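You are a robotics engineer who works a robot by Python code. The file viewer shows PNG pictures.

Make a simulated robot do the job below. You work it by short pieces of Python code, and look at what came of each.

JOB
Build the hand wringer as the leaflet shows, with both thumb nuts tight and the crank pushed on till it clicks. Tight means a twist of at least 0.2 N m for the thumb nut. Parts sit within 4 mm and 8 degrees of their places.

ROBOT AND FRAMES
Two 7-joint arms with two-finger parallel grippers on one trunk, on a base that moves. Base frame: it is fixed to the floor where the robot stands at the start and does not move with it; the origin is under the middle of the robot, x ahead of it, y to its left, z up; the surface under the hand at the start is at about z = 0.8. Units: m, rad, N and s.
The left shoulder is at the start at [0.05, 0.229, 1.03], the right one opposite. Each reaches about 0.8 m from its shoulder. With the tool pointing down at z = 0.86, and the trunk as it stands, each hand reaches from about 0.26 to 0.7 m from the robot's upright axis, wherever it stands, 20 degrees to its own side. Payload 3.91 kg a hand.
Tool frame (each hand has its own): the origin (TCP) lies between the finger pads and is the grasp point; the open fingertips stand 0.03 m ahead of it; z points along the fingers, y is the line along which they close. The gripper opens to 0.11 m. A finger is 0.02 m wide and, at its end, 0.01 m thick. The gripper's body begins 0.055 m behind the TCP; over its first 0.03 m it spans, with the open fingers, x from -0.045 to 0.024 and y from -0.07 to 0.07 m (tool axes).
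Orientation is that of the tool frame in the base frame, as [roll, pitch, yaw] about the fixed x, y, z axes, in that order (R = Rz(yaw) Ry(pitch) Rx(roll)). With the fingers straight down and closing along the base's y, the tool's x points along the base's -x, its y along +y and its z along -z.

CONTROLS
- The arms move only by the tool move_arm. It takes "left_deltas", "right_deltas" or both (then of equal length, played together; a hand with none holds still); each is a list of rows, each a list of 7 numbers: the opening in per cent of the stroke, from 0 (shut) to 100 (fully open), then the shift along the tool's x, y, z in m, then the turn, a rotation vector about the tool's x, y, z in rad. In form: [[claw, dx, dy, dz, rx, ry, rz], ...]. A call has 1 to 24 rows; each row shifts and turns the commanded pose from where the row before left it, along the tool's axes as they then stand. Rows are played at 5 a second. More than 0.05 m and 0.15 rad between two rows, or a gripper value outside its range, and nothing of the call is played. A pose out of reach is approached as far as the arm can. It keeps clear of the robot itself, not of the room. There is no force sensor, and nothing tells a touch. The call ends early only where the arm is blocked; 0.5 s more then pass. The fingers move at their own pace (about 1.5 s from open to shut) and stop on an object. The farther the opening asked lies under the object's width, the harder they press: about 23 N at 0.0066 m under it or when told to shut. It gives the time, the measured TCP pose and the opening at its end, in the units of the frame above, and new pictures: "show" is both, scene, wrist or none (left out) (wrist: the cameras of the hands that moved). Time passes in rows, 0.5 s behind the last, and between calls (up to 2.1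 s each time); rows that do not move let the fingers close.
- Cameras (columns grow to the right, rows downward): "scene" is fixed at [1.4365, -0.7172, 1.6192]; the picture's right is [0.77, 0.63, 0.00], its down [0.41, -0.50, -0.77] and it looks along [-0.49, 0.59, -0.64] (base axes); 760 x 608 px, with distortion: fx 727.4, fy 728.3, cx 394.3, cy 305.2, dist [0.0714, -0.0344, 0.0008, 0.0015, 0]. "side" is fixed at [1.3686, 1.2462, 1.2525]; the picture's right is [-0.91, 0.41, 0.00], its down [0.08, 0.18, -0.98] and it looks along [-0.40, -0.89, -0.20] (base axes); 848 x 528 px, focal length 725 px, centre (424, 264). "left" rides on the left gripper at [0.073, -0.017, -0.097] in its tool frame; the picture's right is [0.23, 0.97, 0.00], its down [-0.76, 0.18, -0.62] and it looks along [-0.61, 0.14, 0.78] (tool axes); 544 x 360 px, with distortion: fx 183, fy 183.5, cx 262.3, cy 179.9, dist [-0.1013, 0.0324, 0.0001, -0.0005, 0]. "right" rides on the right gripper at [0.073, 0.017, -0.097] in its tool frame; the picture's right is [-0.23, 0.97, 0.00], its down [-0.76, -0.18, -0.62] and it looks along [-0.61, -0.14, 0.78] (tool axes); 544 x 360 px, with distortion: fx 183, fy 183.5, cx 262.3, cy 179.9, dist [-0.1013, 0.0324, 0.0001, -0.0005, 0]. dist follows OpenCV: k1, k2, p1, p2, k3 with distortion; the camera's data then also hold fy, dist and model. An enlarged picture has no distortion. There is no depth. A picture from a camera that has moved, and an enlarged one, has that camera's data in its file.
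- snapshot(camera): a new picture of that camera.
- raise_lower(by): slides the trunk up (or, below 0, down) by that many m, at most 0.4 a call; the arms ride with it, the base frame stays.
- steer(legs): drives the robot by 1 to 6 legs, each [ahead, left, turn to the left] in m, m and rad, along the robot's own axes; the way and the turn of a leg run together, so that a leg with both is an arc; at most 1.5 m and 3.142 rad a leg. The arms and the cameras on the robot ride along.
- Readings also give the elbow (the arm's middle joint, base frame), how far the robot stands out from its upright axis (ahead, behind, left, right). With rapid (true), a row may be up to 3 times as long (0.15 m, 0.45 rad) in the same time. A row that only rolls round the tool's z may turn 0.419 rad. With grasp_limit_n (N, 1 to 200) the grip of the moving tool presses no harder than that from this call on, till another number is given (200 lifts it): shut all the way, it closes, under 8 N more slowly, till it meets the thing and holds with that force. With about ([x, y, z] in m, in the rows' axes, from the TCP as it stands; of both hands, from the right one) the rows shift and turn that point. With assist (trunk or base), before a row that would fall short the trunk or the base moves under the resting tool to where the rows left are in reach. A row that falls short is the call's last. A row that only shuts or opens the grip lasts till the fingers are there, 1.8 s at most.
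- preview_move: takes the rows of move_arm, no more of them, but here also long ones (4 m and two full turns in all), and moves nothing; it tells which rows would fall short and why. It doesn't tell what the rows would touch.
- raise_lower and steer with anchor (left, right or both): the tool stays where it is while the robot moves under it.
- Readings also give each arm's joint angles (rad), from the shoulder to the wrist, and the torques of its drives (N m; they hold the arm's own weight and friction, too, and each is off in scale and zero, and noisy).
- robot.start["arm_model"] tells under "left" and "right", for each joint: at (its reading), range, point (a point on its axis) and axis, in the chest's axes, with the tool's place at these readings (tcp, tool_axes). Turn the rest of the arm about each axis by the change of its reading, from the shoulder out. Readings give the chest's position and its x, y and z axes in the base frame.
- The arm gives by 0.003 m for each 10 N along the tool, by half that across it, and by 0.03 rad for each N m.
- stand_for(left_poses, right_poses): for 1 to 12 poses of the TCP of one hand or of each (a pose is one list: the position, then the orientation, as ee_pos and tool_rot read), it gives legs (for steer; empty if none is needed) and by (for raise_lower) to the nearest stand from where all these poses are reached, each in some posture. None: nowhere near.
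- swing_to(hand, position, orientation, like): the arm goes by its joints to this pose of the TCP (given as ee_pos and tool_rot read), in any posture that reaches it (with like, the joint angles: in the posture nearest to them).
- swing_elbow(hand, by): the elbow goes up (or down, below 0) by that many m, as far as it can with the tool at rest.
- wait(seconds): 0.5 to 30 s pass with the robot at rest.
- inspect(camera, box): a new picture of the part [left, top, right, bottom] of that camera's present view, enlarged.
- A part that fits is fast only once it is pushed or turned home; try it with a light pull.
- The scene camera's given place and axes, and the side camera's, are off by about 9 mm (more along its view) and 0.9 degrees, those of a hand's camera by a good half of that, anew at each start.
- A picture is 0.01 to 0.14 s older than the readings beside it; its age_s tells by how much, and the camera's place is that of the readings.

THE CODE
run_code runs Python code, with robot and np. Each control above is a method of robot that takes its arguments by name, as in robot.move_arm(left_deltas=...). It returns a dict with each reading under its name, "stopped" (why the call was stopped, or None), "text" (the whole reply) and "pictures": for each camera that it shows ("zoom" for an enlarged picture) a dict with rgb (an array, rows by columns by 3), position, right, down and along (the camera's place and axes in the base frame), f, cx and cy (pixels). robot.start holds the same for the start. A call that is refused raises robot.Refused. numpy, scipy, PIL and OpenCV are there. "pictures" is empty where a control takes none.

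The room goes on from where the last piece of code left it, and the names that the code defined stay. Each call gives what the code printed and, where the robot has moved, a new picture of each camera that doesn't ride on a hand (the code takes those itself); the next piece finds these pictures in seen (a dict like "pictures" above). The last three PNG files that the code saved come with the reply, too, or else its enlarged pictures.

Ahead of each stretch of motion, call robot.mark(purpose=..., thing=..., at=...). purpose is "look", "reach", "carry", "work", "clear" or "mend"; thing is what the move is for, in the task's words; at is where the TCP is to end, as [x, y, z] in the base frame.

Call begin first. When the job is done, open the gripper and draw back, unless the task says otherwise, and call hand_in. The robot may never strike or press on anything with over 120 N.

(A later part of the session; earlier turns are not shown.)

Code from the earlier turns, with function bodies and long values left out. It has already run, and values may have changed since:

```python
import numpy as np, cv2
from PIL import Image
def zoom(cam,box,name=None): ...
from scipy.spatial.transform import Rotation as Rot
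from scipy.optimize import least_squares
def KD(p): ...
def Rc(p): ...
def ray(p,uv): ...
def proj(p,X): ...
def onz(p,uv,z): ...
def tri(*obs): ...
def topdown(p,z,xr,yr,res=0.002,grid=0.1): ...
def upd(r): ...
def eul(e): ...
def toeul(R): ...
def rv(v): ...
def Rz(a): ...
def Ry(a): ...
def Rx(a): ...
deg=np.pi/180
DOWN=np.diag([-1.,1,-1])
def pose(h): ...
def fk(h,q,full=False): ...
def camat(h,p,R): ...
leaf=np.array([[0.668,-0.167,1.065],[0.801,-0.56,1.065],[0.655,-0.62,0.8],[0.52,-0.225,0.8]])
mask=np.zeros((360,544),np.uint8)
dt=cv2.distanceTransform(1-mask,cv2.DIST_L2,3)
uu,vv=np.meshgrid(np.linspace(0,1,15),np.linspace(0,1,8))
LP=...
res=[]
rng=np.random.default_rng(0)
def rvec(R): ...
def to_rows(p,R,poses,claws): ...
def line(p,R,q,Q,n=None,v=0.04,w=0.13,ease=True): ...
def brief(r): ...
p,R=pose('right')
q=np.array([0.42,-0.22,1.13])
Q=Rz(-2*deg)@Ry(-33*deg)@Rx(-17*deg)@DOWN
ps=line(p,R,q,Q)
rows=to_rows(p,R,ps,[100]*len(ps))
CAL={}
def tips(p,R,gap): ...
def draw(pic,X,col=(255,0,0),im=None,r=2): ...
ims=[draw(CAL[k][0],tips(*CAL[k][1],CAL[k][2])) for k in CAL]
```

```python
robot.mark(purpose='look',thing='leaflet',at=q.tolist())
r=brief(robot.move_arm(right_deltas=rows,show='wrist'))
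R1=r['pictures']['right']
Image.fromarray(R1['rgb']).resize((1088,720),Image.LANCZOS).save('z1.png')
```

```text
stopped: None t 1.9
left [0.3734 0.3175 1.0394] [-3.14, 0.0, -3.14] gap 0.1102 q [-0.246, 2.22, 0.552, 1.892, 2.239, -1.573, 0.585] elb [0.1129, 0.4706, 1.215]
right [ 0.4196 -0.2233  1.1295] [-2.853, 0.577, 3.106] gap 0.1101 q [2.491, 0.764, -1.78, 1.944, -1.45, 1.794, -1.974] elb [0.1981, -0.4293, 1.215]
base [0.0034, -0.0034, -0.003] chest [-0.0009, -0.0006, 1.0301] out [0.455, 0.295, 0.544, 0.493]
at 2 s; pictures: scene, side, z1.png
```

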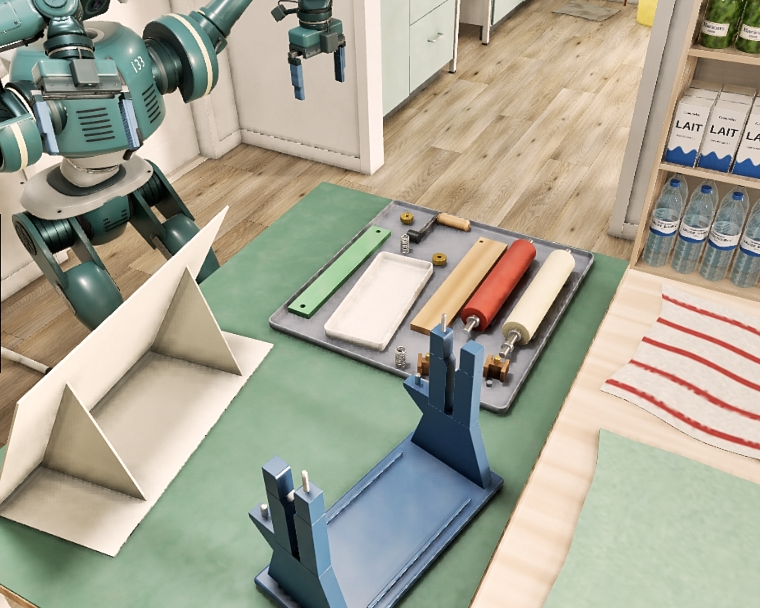

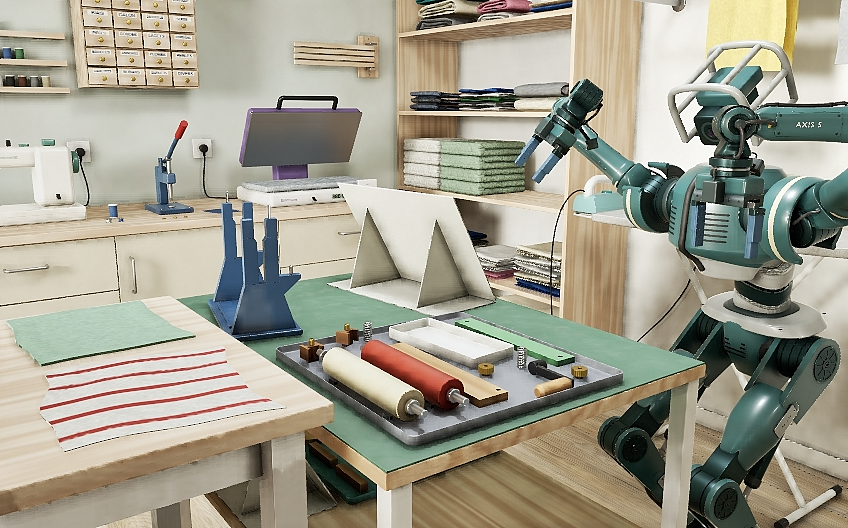

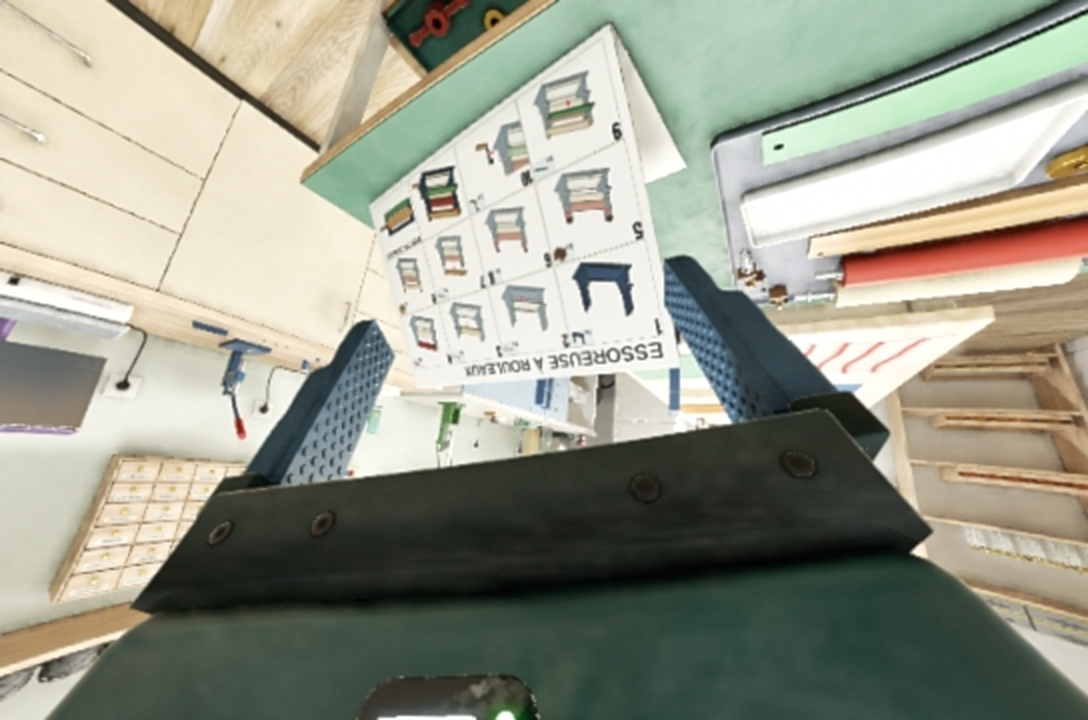

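```python
CAL['s_r1']=(zoom('scene',[25,70,150,170]),pose('right'),0.1101)
CAL['d_r1']=(zoom('side',[495,120,605,200]),pose('right'),0.1101)
def projf(p,P):
    K,D=KD(p);Xc=(P-np.array(p['position']))@Rc(p).T
    n=Xc[:,:2]/Xc[:,2:3];r2=(n**2).sum(1)
    k1,k2,p1,p2,k3=D;rad=1+k1*r2+k2*r2**2+k3*r2**3
    u=K[0,0]*(n[:,0]*rad+2*p1*n[:,0]*n[:,1]+p2*(r2+2*n[:,0]**2))+K[0,2]
    v=K[1,1]*(n[:,1]*rad+p1*(r2+2*n[:,1]**2)+2*p2*n[:,0]*n[:,1])+K[1,2]
    bad=(Xc[:,2]<=0.005);u[bad]=-1e3;v[bad]=-1e3
    return u,v
def mosaic(pics,P,shape):
    out=np.zeros((*shape,3),np.uint8);best=np.zeros(shape)
    for p in pics:
        u,v=projf(p,P);u=u.reshape(shape);v=v.reshape(shape);H,W=p['rgb'].shape[:2]
        m=np.minimum(np.minimum(u,W-1-u),np.minimum(v,H-1-v))
        im=cv2.remap(p['rgb'],u.astype('f4'),v.astype('f4'),cv2.INTER_CUBIC)
        k=m>best;out[k]=im[k];best[k]=m[k]
    return out
tiles=[]
for y in range(5,190,45):
    for x in (175,255):
        tiles.append(zoom('right',[x,y,x+90,y+60]))
print(tiles[0]['f'])
# leaflet plane from corner rays
cs=[(332,182),(207,193),(185,102),(305,11.5)]
def f(x):
    Rm=rv(x[3:6]);W,H=0.42,x[6]
    X=np.array([[0,0,0],[W,0,0],[W,H,0],[0,H,0]])@Rm.T+x[:3]
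    return (proj(R1,X)-np.array(cs)).ravel()
e1=leaf[1]-leaf[0];e1/=np.linalg.norm(e1);e2=leaf[3]-leaf[0];e2-=e1*(e1@e2);e2/=np.linalg.norm(e2)
s=least_squares(f,[*leaf[0],*rvec(np.array([e1,e2,np.cross(e1,e2)]).T),0.3]);print(s.x,s.fun)
LO=s.x[:3];LR=rv(s.x[3:6]);LH=s.x[6]
def leafimg(u0,u1,v0,v1,res,pics):
    U,V=np.meshgrid(np.arange(u0,u1,res),np.arange(v0,v1,res))
    return mosaic(pics,LO+U.ravel()[:,None]*LR[:,0]+V.ravel()[:,None]*LR[:,1],U.shape)
Image.fromarray(leafimg(-0.005,0.425,-0.005,LH+0.005,0.0003,tiles)).save('z1.png')
```

```text
936.5
[ 0.6408 -0.1797  1.0714 -1.7292  1.2448 -0.7429  0.2966] [ 2.0392  0.5754 -1.569  -1.2906  1.143  -0.6336 -1.7209  0.5345]
at 2 s; pictures: z1.png
```

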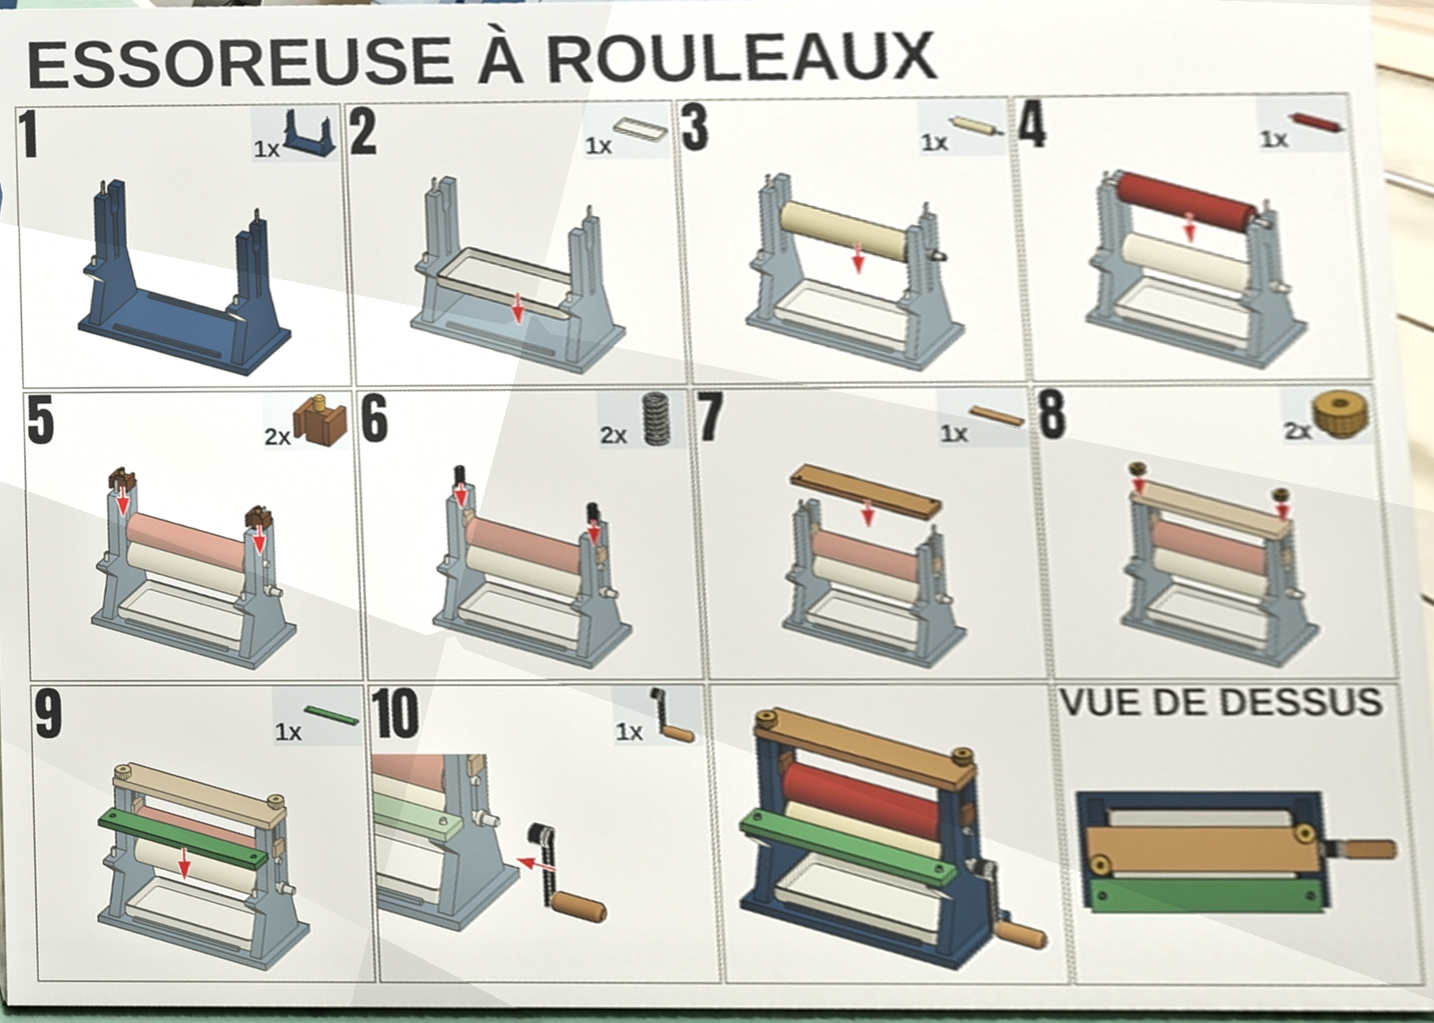

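```python
Image.fromarray(leafimg(0.10,0.41,0.02,0.115,0.00018,tiles)).save('z1.png')
Image.fromarray(leafimg(0.0,0.315,0.11,0.205,0.00018,tiles)).save('z2.png')
Image.fromarray(leafimg(0.10,0.425,0.195,0.295,0.00018,tiles)).save('z3.png')
```

```text
at 2 s; pictures: z1.png, z2.png, z3.png
```

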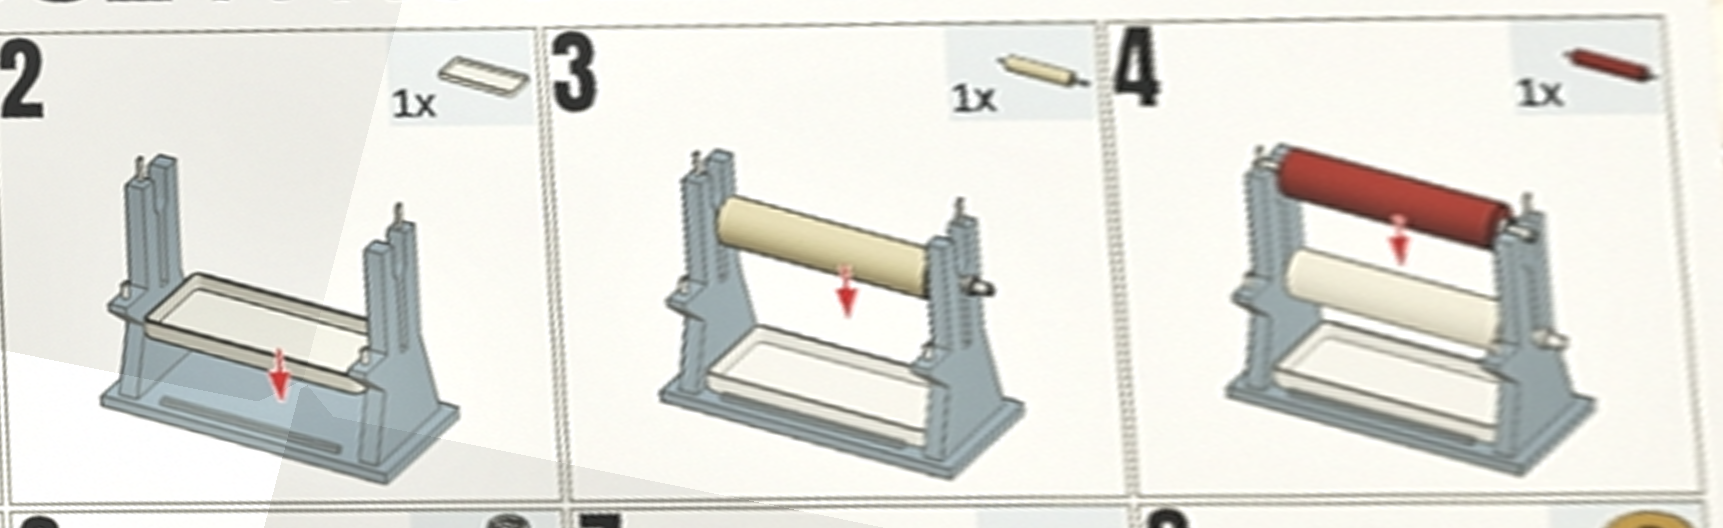

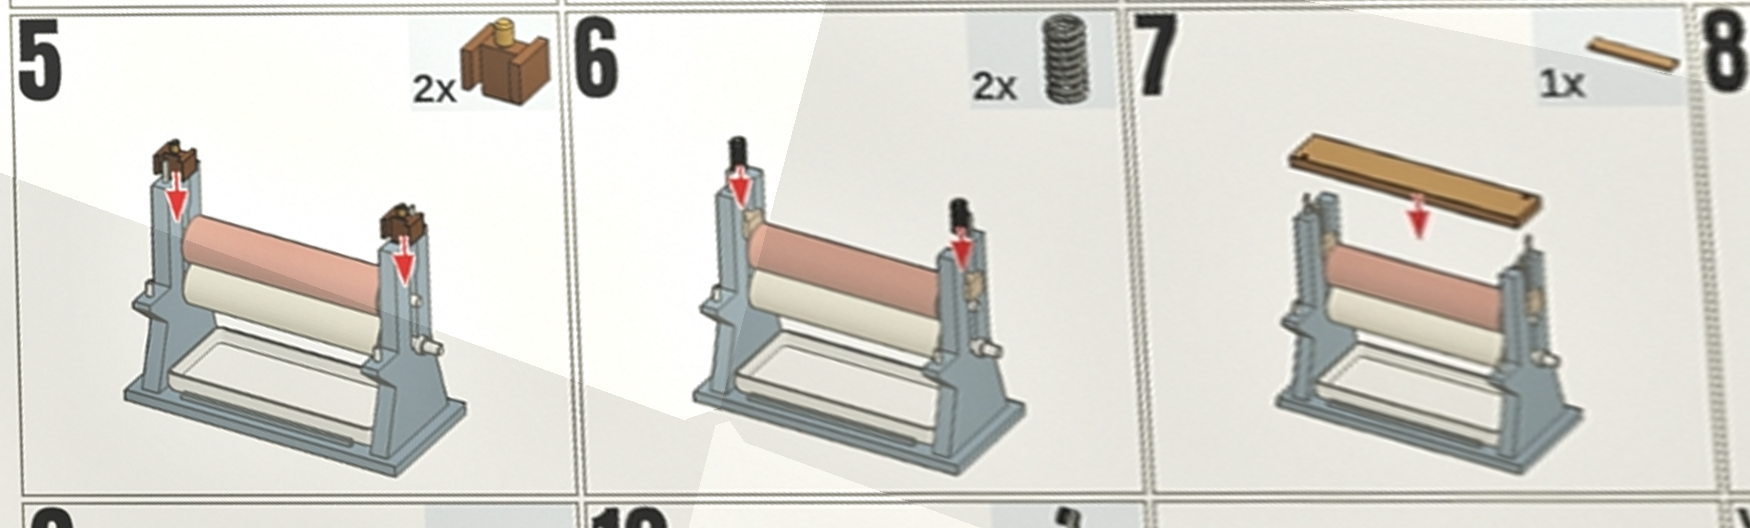

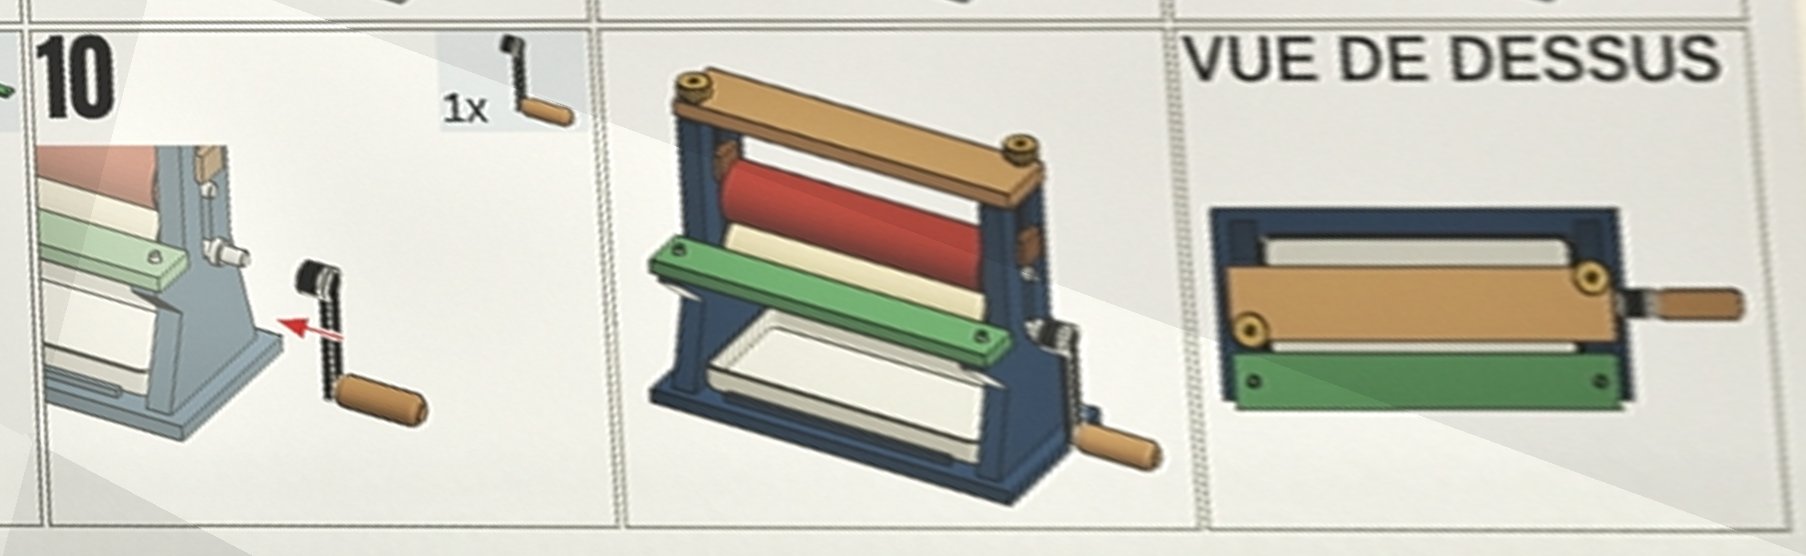

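```python
Z={}
def zc(cam,c,k=6.0):
    W,H={'scene':(760,608),'side':(848,528)}.get(cam,(544,360))
    w,h=W/k,H/k
    x0=min(max(c[0]-w/2,0),W-w);y0=min(max(c[1]-h/2,0),H-h)
    return zoom(cam,[round(x0),round(y0),round(x0+w),round(y0+h)])
def gridim(p,s=1.0,im=None,step=50):
    im=(p['rgb'] if im is None else im).copy()
    if s!=1: im=cv2.resize(im,None,fx=s,fy=s,interpolation=cv2.INTER_CUBIC)
    return im
def save(im,n): Image.fromarray(im).save(n)
Z['s1']=zc('scene',(450,358));Z['s2']=zc('scene',(293,500));Z['s3']=zc('scene',(455,455))
for i,k in enumerate(['s1','s2','s3']): save(Z[k]['rgb'],f'z{i+1}.png')
```

```text
at 2 s; pictures: z1.png, z2.png, z3.png
```

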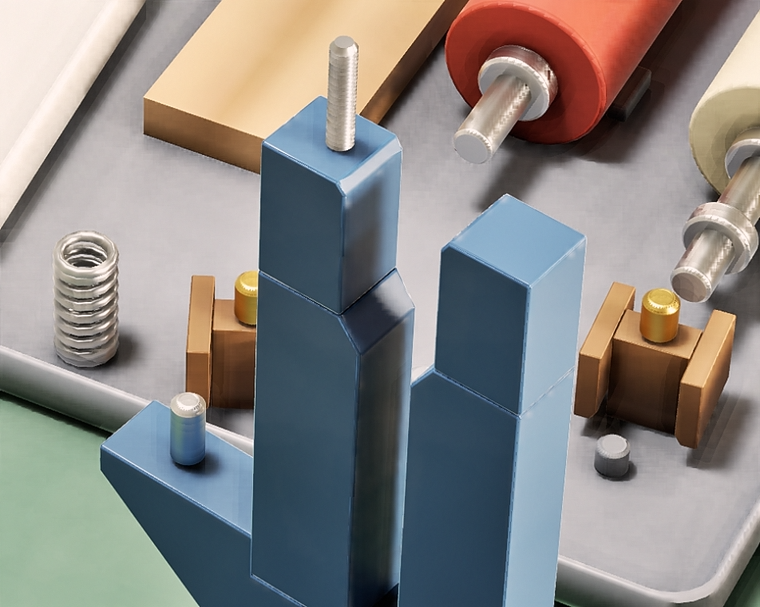

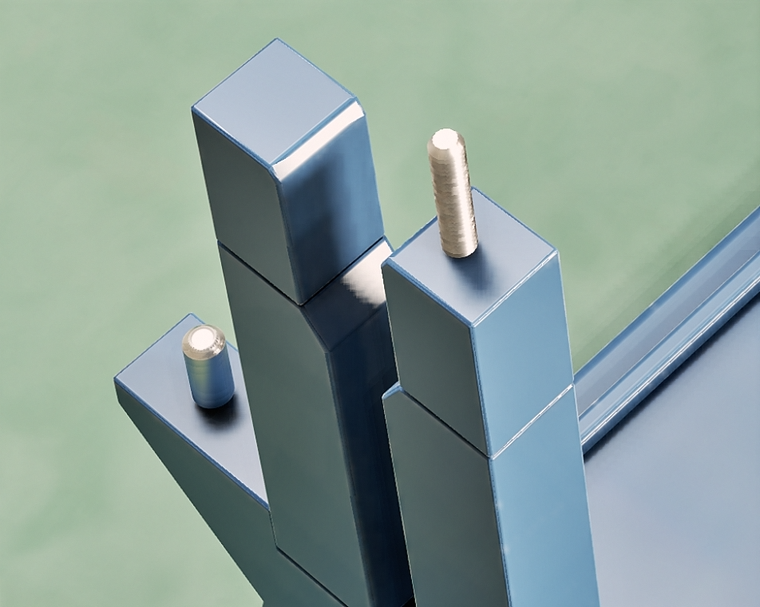

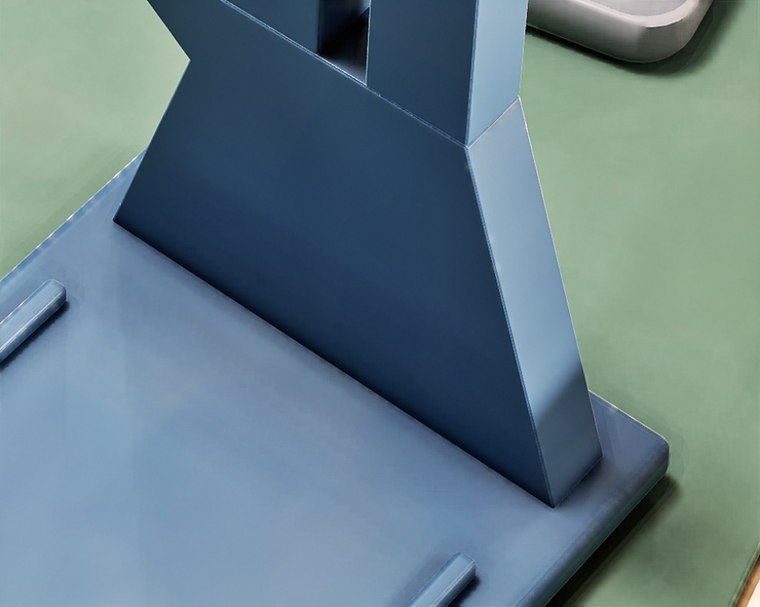

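```python
Z['d1']=zc('side',(255,228));Z['d2']=zc('side',(262,302));Z['d3']=zc('side',(545,372))
for i,k in enumerate(['d1','d2','d3']): save(Z[k]['rgb'],f'z{i+1}.png')
```

```text
at 2 s; pictures: z1.png, z2.png, z3.png
```

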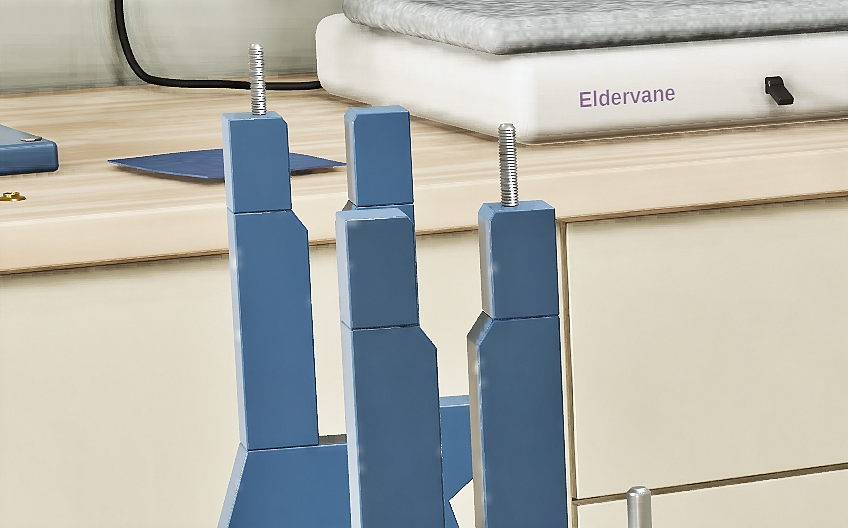

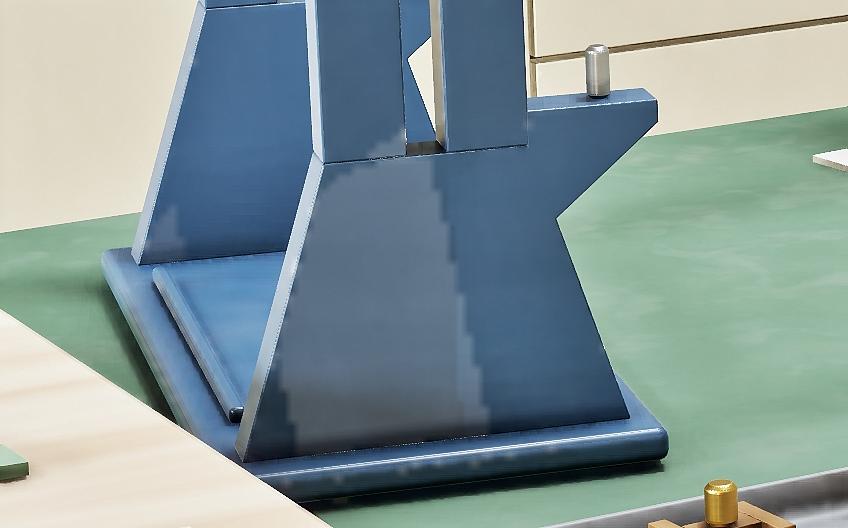

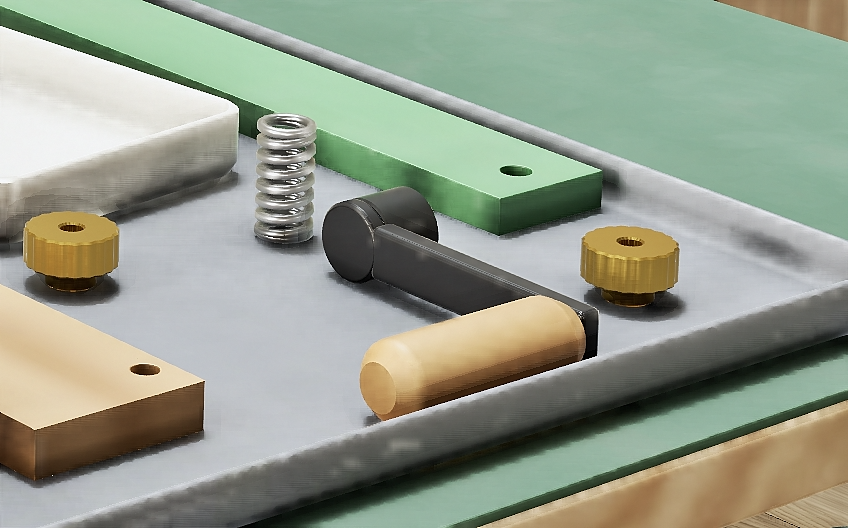

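```python
Z['s4']=zc('scene',(430,240));Z['s5']=zc('scene',(318,305));Z['d4']=zc('side',(350,345))
for i,k in enumerate(['s4','s5','d4']): save(Z[k]['rgb'],f'z{i+1}.png')
```

```text
at 2 s; pictures: z1.png, z2.png, z3.png
```

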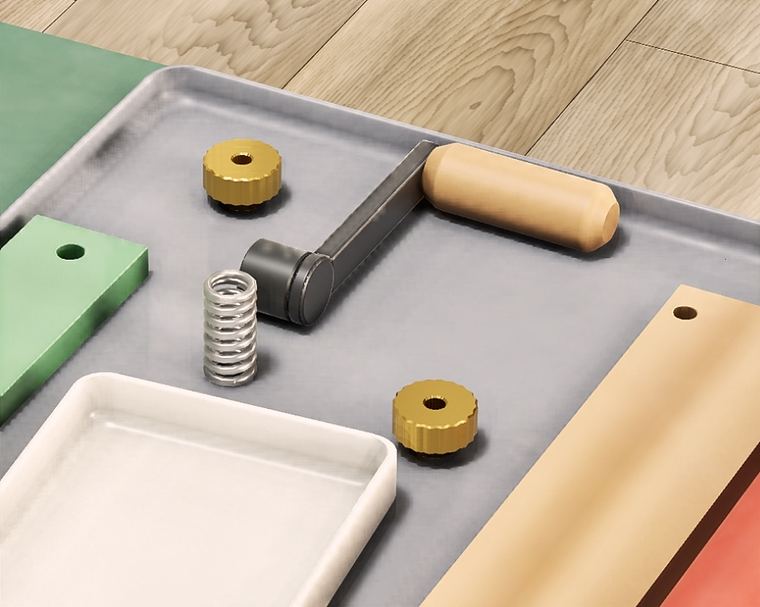

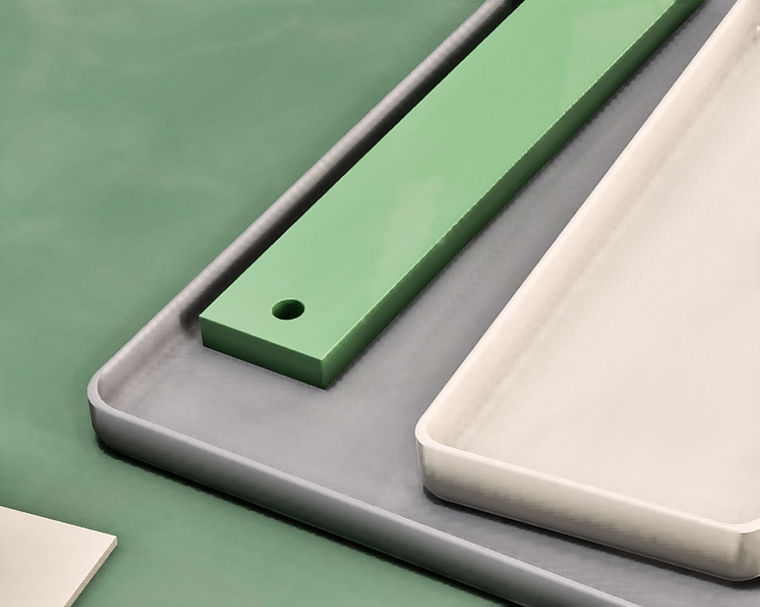

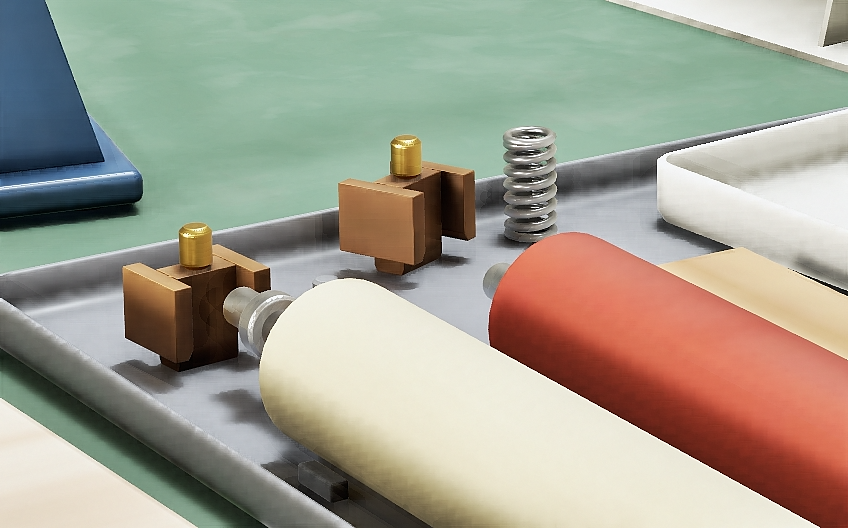

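```python
save(draw(CAL['s_r1'][0],tips(*CAL['s_r1'][1],0.1101)),'z1.png');save(draw(CAL['d_r1'][0],tips(*CAL['d_r1'][1],0.1101)),'z2.png')
Z['d5']=zc('side',(470,325));save(Z['d5']['rgb'],'z3.png')
```

```text
at 2 s; pictures: z1.png, z2.png, z3.png
```

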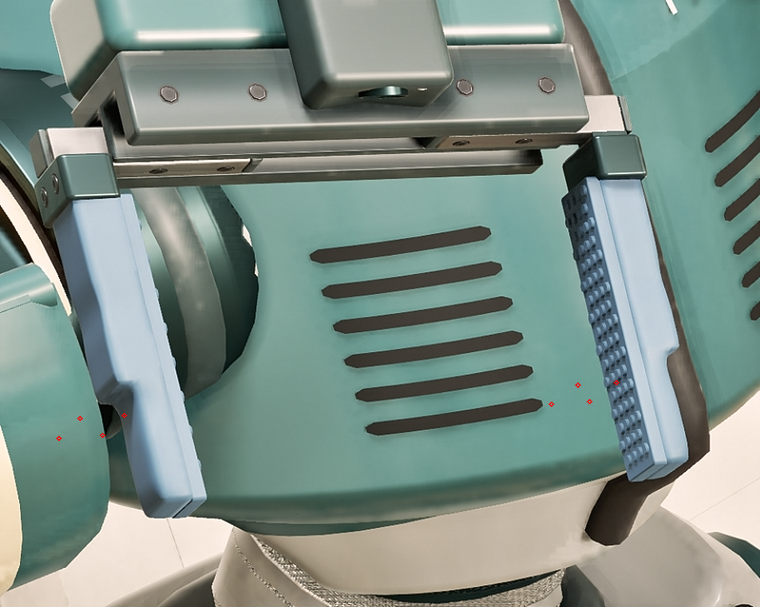

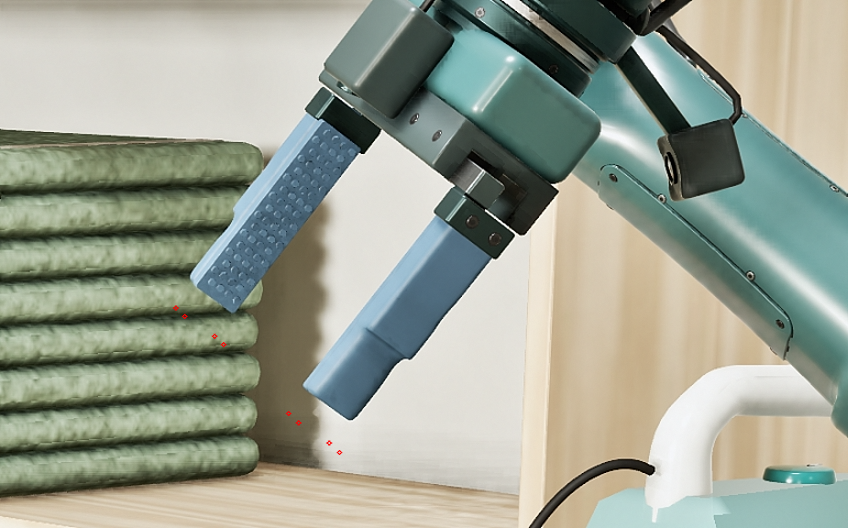

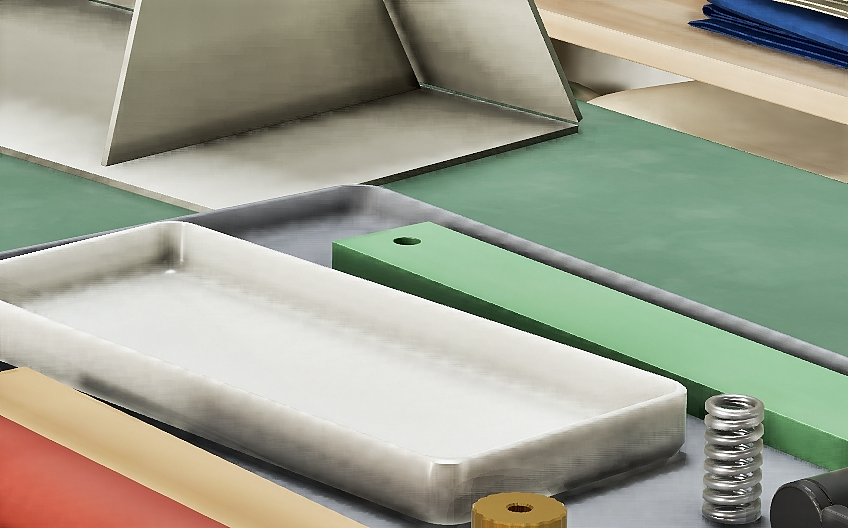

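```python
Z['r1a']=zc('right',(385,110),4);Z['l0a']=zc('left',(205,200),6)
Z['r1a']['tool']=pose('right');Z['l0a']['tool']=pose('left')
Z['l0b']=zc('left',(105,190),6);Z['l0b']['tool']=pose('left')
save(gridim(Z['r1a'],2),'z1.png');save(gridim(Z['l0a'],2),'z2.png');save(gridim(Z['l0b'],2),'z3.png')
for k in ['r1a','l0a']:
    p,R=Z[k]['tool'];print(R.T@(Z[k]['position']-p),Rc(Z[k])@R)
```

```text
[ 0.0737  0.0194 -0.0991] [[-0.2268  0.9739 -0.0006]
 [-0.7611 -0.1776 -0.6239]
 [-0.6077 -0.1411  0.7815]]
[ 0.0744 -0.017  -0.096 ] [[ 0.226   0.9741 -0.0002]
 [-0.7622  0.1767 -0.6227]
 [-0.6065  0.1409  0.7825]]
at 2 s; pictures: z1.png, z2.png, z3.png
```

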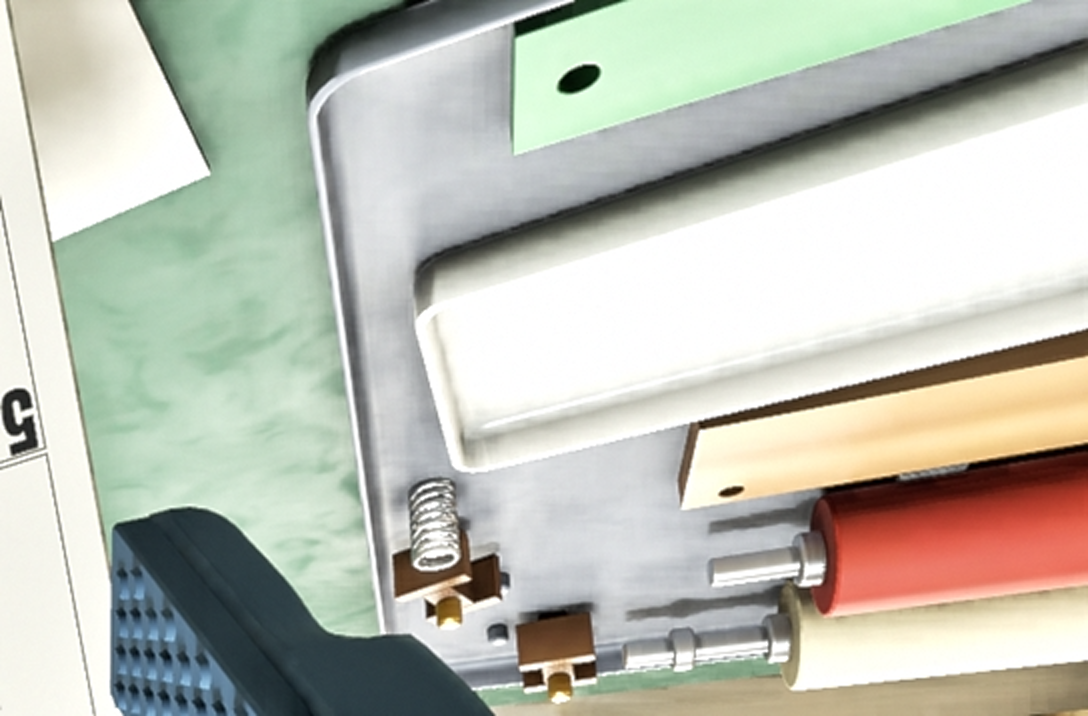

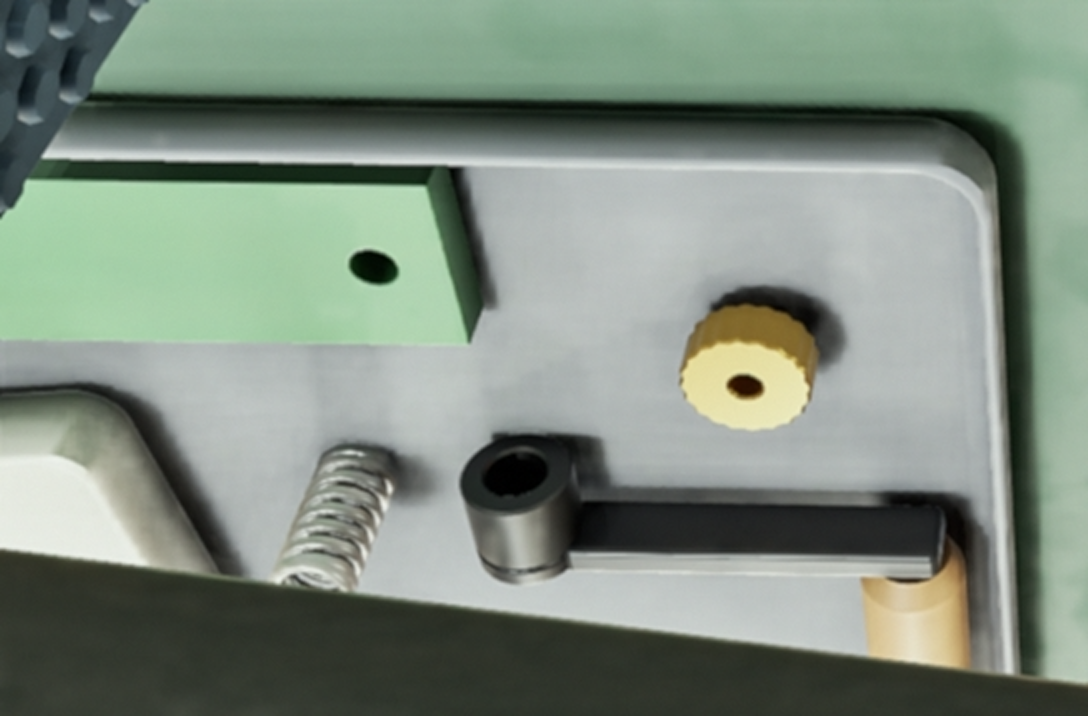

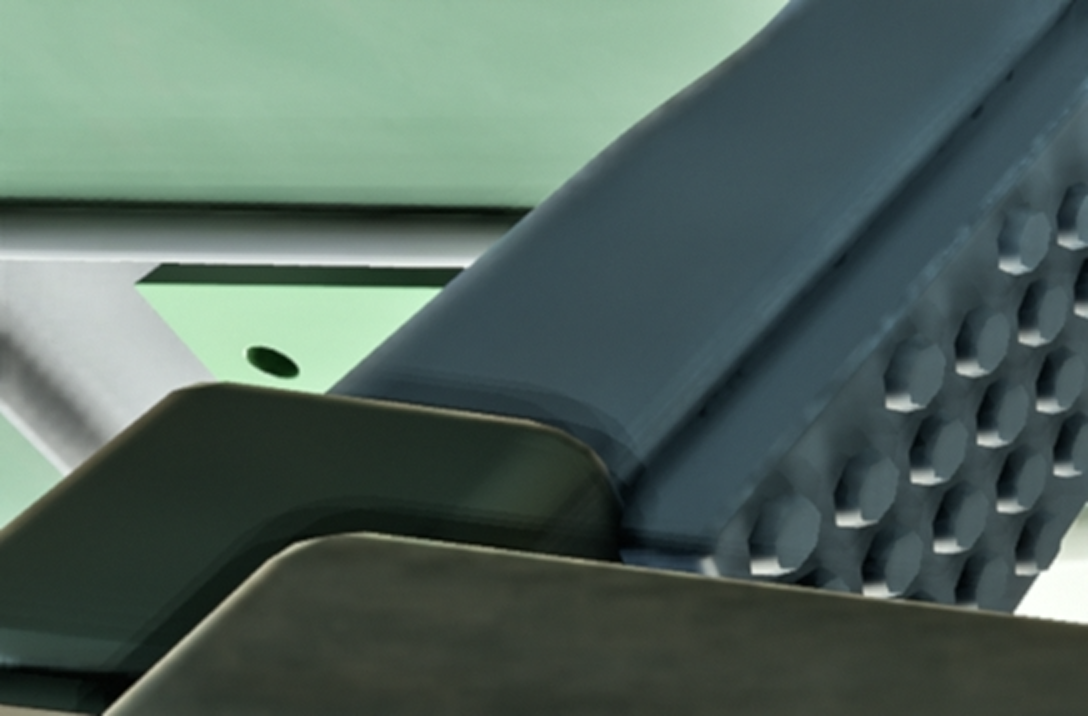

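```python
for k,c,pt in [('rfa','right',(180,175)),('rfb','right',(350,148)),('lfa','left',(168,143)),('lfb','left',(338,175))]:
    Z[k]=zc(c,pt,6);Z[k]['tool']=pose(c)
save(np.vstack([np.hstack([Z['rfa']['rgb'],Z['rfb']['rgb']]),np.hstack([Z['lfa']['rgb'],Z['lfb']['rgb']])]),'z1.png')
save(np.vstack([np.hstack([draw(Z[k],tips(*Z[k]['tool'],0.1101)) for k in ks]) for ks in (['rfa','rfb'],['lfa','lfb'])]),'z2.png')
```

```text
at 2 s; pictures: z1.png, z2.png
```

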